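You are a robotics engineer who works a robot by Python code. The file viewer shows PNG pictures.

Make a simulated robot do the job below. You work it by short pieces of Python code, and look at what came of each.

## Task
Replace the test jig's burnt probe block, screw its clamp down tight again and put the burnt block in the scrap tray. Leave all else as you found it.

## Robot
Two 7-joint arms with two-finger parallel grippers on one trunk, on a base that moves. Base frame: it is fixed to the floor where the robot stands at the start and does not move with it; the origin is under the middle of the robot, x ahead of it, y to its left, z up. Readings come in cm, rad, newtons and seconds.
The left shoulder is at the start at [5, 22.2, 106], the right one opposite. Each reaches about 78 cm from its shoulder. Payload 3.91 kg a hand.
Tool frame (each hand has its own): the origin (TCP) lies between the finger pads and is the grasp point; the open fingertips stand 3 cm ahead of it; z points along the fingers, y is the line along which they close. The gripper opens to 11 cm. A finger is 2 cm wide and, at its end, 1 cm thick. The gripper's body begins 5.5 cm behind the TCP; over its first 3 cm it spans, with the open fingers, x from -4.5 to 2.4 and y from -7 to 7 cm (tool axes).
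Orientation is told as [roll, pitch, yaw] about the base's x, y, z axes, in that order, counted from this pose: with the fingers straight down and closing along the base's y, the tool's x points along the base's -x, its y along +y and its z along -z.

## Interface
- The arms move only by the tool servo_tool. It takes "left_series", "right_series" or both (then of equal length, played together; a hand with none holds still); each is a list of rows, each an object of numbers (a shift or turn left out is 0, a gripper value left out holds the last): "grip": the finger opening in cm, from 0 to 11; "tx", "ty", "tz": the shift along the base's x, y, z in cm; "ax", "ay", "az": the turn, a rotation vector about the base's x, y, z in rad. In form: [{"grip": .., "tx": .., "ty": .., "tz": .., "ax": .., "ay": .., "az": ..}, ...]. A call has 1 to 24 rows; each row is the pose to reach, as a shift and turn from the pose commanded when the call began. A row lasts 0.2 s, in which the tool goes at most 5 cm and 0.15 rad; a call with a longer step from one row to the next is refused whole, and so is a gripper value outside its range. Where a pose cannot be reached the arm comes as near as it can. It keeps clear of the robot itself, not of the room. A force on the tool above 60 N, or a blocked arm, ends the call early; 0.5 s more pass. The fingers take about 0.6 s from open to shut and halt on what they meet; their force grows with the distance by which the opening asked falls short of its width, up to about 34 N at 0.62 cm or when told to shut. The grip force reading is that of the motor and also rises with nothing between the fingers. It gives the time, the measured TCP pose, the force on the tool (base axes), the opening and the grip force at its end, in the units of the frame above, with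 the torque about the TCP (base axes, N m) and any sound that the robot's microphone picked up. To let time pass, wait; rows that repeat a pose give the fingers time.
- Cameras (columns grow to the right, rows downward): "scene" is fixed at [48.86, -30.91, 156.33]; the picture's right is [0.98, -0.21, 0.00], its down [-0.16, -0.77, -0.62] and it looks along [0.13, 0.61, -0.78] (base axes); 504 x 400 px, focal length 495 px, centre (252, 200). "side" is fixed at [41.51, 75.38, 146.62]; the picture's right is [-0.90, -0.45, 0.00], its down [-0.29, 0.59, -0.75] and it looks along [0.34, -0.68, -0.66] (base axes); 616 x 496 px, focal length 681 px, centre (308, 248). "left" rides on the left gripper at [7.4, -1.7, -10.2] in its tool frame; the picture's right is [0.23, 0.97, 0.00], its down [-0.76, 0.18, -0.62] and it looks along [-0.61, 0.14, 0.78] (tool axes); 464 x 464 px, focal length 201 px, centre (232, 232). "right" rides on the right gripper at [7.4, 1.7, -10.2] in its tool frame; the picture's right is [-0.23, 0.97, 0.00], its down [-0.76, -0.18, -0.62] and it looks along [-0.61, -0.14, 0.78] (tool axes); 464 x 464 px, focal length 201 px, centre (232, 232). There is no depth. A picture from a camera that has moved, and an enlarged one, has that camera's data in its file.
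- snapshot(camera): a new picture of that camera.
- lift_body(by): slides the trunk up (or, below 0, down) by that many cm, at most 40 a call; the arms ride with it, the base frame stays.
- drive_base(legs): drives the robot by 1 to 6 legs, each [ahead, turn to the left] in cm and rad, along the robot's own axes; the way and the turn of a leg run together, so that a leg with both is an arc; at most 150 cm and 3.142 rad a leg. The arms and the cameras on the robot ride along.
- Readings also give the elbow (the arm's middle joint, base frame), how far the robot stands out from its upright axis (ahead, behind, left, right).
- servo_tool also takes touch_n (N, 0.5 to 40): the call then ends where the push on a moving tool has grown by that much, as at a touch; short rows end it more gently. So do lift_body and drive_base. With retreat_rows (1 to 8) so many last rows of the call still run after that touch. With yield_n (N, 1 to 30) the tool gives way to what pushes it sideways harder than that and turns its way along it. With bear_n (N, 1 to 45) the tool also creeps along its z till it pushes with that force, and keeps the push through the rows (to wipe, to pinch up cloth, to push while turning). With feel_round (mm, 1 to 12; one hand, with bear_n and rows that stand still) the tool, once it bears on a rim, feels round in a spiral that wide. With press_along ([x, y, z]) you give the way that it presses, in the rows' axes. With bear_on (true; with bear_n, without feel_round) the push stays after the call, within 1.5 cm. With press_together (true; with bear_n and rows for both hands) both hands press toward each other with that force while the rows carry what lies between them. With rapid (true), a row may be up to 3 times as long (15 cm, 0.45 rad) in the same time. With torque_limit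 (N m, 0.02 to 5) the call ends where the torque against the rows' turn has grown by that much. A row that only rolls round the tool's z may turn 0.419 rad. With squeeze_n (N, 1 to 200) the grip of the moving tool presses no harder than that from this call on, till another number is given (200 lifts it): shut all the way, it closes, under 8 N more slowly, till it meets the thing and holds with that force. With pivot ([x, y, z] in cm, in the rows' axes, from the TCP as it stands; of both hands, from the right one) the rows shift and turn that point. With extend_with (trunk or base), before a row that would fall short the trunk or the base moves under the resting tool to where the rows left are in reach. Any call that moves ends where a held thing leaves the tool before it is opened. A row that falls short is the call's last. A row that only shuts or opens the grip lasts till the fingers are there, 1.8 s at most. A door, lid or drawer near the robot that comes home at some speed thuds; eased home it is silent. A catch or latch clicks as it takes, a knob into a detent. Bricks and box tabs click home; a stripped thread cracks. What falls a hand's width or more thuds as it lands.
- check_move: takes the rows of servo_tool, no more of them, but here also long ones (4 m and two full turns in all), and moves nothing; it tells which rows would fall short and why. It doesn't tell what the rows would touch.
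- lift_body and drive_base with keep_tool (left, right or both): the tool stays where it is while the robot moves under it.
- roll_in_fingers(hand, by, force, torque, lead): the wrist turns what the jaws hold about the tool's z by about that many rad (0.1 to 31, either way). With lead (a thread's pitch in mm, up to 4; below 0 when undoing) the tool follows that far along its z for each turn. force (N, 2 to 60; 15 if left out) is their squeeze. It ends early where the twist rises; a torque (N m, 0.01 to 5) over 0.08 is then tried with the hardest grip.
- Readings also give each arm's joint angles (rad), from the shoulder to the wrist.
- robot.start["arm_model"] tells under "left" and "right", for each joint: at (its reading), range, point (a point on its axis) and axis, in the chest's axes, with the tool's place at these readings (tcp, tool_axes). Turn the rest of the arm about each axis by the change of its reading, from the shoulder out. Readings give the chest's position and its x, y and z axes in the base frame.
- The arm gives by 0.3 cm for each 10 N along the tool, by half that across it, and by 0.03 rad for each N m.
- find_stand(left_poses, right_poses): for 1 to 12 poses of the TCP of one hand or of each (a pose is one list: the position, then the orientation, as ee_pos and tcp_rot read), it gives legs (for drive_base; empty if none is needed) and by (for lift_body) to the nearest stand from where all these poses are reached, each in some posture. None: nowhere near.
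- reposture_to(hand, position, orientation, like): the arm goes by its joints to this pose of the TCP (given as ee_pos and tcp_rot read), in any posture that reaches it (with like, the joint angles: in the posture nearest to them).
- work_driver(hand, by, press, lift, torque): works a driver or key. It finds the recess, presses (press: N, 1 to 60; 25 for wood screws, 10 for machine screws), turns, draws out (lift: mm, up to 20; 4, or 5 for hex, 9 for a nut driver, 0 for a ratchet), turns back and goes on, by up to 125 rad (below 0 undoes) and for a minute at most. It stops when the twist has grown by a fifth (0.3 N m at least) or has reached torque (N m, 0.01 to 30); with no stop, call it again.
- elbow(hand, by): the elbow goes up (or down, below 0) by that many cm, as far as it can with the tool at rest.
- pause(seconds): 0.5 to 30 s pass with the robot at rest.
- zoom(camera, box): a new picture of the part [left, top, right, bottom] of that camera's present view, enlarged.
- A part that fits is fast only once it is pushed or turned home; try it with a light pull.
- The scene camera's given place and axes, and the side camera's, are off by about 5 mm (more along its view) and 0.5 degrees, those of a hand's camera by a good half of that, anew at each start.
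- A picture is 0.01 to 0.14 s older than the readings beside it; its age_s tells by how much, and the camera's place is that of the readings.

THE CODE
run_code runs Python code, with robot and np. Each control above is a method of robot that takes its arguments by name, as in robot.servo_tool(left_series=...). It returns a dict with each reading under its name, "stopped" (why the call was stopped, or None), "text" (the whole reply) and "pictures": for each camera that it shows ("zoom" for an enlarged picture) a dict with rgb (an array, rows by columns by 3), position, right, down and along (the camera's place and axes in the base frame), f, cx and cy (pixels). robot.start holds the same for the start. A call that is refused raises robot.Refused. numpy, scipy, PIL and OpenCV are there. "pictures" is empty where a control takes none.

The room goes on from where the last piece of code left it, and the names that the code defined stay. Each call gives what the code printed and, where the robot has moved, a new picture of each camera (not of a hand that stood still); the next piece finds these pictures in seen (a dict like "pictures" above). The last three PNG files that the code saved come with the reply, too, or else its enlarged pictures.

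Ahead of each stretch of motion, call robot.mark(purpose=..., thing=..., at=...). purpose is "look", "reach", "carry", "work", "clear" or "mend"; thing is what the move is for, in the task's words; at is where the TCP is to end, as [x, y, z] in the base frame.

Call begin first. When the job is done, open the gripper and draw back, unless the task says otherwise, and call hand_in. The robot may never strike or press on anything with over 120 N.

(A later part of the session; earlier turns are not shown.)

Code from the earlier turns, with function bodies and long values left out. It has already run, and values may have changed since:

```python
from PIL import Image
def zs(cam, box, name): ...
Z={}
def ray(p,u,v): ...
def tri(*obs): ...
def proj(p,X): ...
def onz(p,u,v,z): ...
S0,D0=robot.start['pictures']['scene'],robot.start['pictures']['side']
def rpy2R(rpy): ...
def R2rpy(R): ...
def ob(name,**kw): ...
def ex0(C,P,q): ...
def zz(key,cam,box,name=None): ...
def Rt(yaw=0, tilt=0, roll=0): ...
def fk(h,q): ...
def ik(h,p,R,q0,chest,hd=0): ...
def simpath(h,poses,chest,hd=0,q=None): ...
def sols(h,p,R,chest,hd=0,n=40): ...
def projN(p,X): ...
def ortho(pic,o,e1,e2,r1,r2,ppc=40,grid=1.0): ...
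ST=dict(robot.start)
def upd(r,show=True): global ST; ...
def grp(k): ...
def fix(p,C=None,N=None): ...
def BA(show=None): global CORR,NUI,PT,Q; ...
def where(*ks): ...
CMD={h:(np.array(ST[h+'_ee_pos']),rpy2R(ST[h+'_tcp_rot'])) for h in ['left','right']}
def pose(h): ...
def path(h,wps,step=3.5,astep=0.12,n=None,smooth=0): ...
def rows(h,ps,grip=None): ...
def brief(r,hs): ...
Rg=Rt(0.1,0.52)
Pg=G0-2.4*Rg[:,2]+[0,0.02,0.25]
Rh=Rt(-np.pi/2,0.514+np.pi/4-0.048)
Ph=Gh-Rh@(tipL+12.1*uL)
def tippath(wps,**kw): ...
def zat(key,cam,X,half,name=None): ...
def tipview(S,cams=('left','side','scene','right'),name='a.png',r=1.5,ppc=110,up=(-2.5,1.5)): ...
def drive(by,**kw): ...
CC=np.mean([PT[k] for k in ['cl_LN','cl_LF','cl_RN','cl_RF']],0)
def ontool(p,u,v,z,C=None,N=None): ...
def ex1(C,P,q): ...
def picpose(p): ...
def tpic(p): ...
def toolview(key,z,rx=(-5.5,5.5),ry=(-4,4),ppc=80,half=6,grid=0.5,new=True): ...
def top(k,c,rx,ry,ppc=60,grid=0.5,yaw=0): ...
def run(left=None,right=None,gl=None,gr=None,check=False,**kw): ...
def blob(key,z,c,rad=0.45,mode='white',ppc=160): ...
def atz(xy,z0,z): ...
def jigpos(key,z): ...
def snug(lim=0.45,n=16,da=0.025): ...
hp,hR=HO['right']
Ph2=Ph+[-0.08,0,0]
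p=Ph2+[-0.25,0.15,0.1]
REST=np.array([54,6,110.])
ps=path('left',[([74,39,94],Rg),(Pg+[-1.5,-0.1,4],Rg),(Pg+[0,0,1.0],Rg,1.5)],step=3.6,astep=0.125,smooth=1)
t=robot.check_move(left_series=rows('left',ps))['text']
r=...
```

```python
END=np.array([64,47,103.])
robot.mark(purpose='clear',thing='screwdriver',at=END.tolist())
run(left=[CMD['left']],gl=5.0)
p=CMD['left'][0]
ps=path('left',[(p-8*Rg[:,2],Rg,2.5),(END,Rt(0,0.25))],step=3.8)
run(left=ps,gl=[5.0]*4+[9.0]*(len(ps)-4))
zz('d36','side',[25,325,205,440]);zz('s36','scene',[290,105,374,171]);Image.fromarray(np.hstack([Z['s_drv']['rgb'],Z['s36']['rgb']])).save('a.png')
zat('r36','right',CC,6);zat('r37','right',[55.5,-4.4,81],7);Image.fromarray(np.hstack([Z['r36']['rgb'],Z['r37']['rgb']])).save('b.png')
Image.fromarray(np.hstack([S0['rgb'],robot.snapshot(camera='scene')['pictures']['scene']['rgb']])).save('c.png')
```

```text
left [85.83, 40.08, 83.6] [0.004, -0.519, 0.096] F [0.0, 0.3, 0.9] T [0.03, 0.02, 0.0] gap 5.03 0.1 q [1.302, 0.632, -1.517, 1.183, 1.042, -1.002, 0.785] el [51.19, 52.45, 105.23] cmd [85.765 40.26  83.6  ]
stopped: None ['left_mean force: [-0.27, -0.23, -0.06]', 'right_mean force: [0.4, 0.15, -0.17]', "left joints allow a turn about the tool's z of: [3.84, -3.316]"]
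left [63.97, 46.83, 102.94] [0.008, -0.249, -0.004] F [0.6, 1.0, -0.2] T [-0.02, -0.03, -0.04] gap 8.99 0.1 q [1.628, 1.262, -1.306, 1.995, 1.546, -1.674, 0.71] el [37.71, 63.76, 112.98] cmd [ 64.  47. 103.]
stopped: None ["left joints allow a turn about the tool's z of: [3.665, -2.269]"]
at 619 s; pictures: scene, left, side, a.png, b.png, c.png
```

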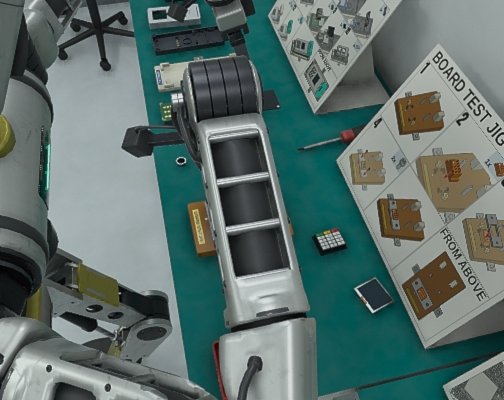

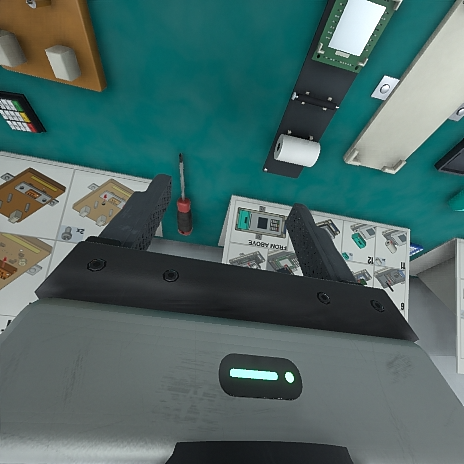

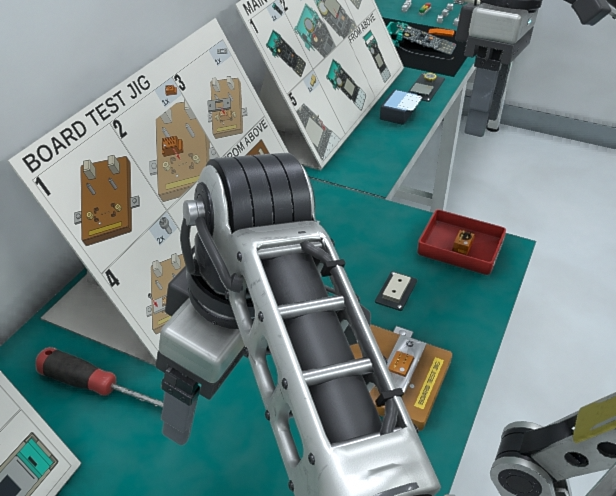

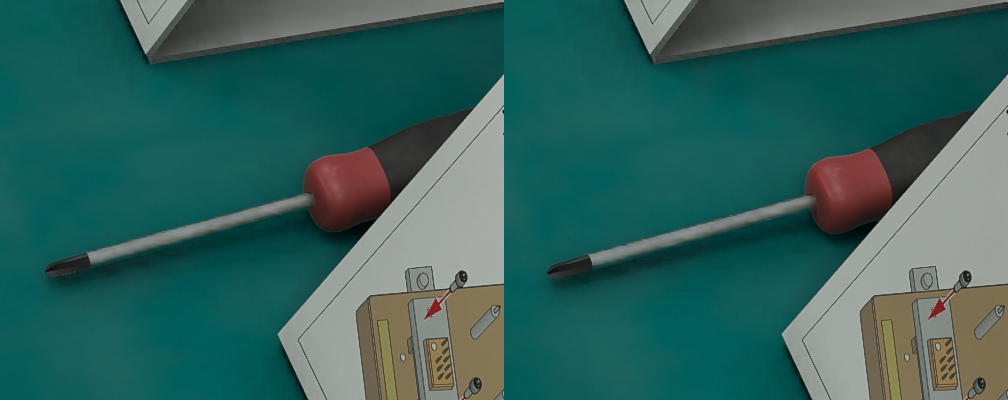

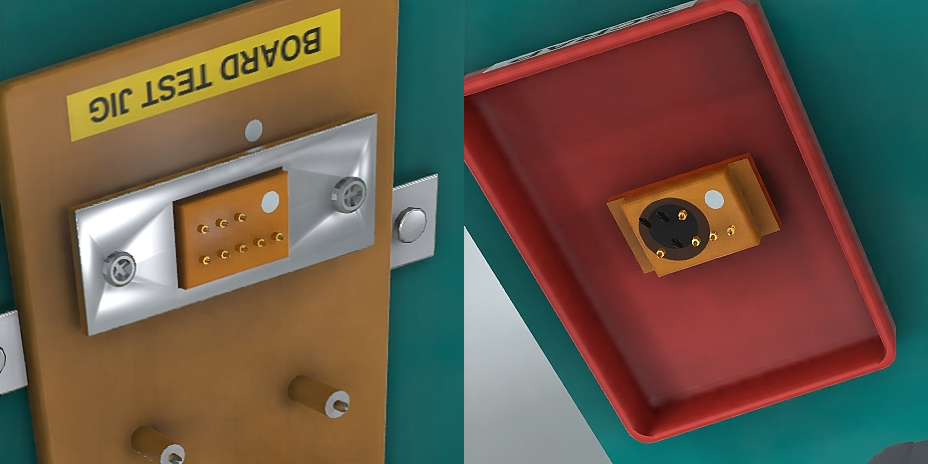

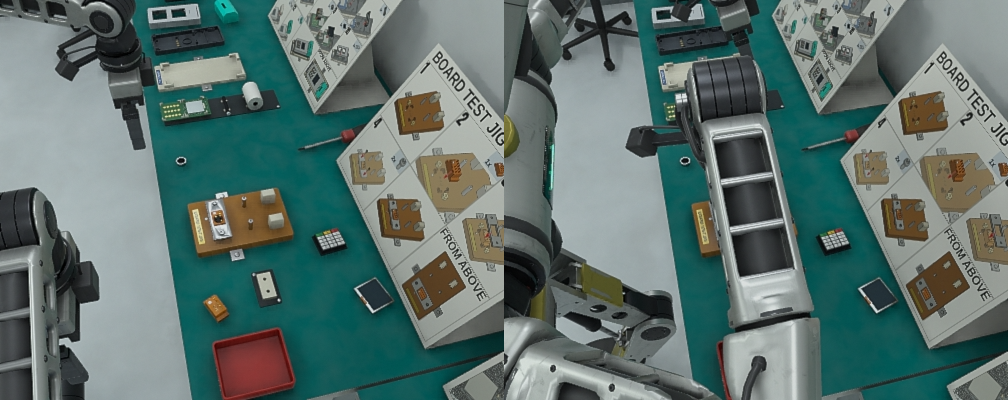

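Request:
hand_in()

```text
Handed in.
```

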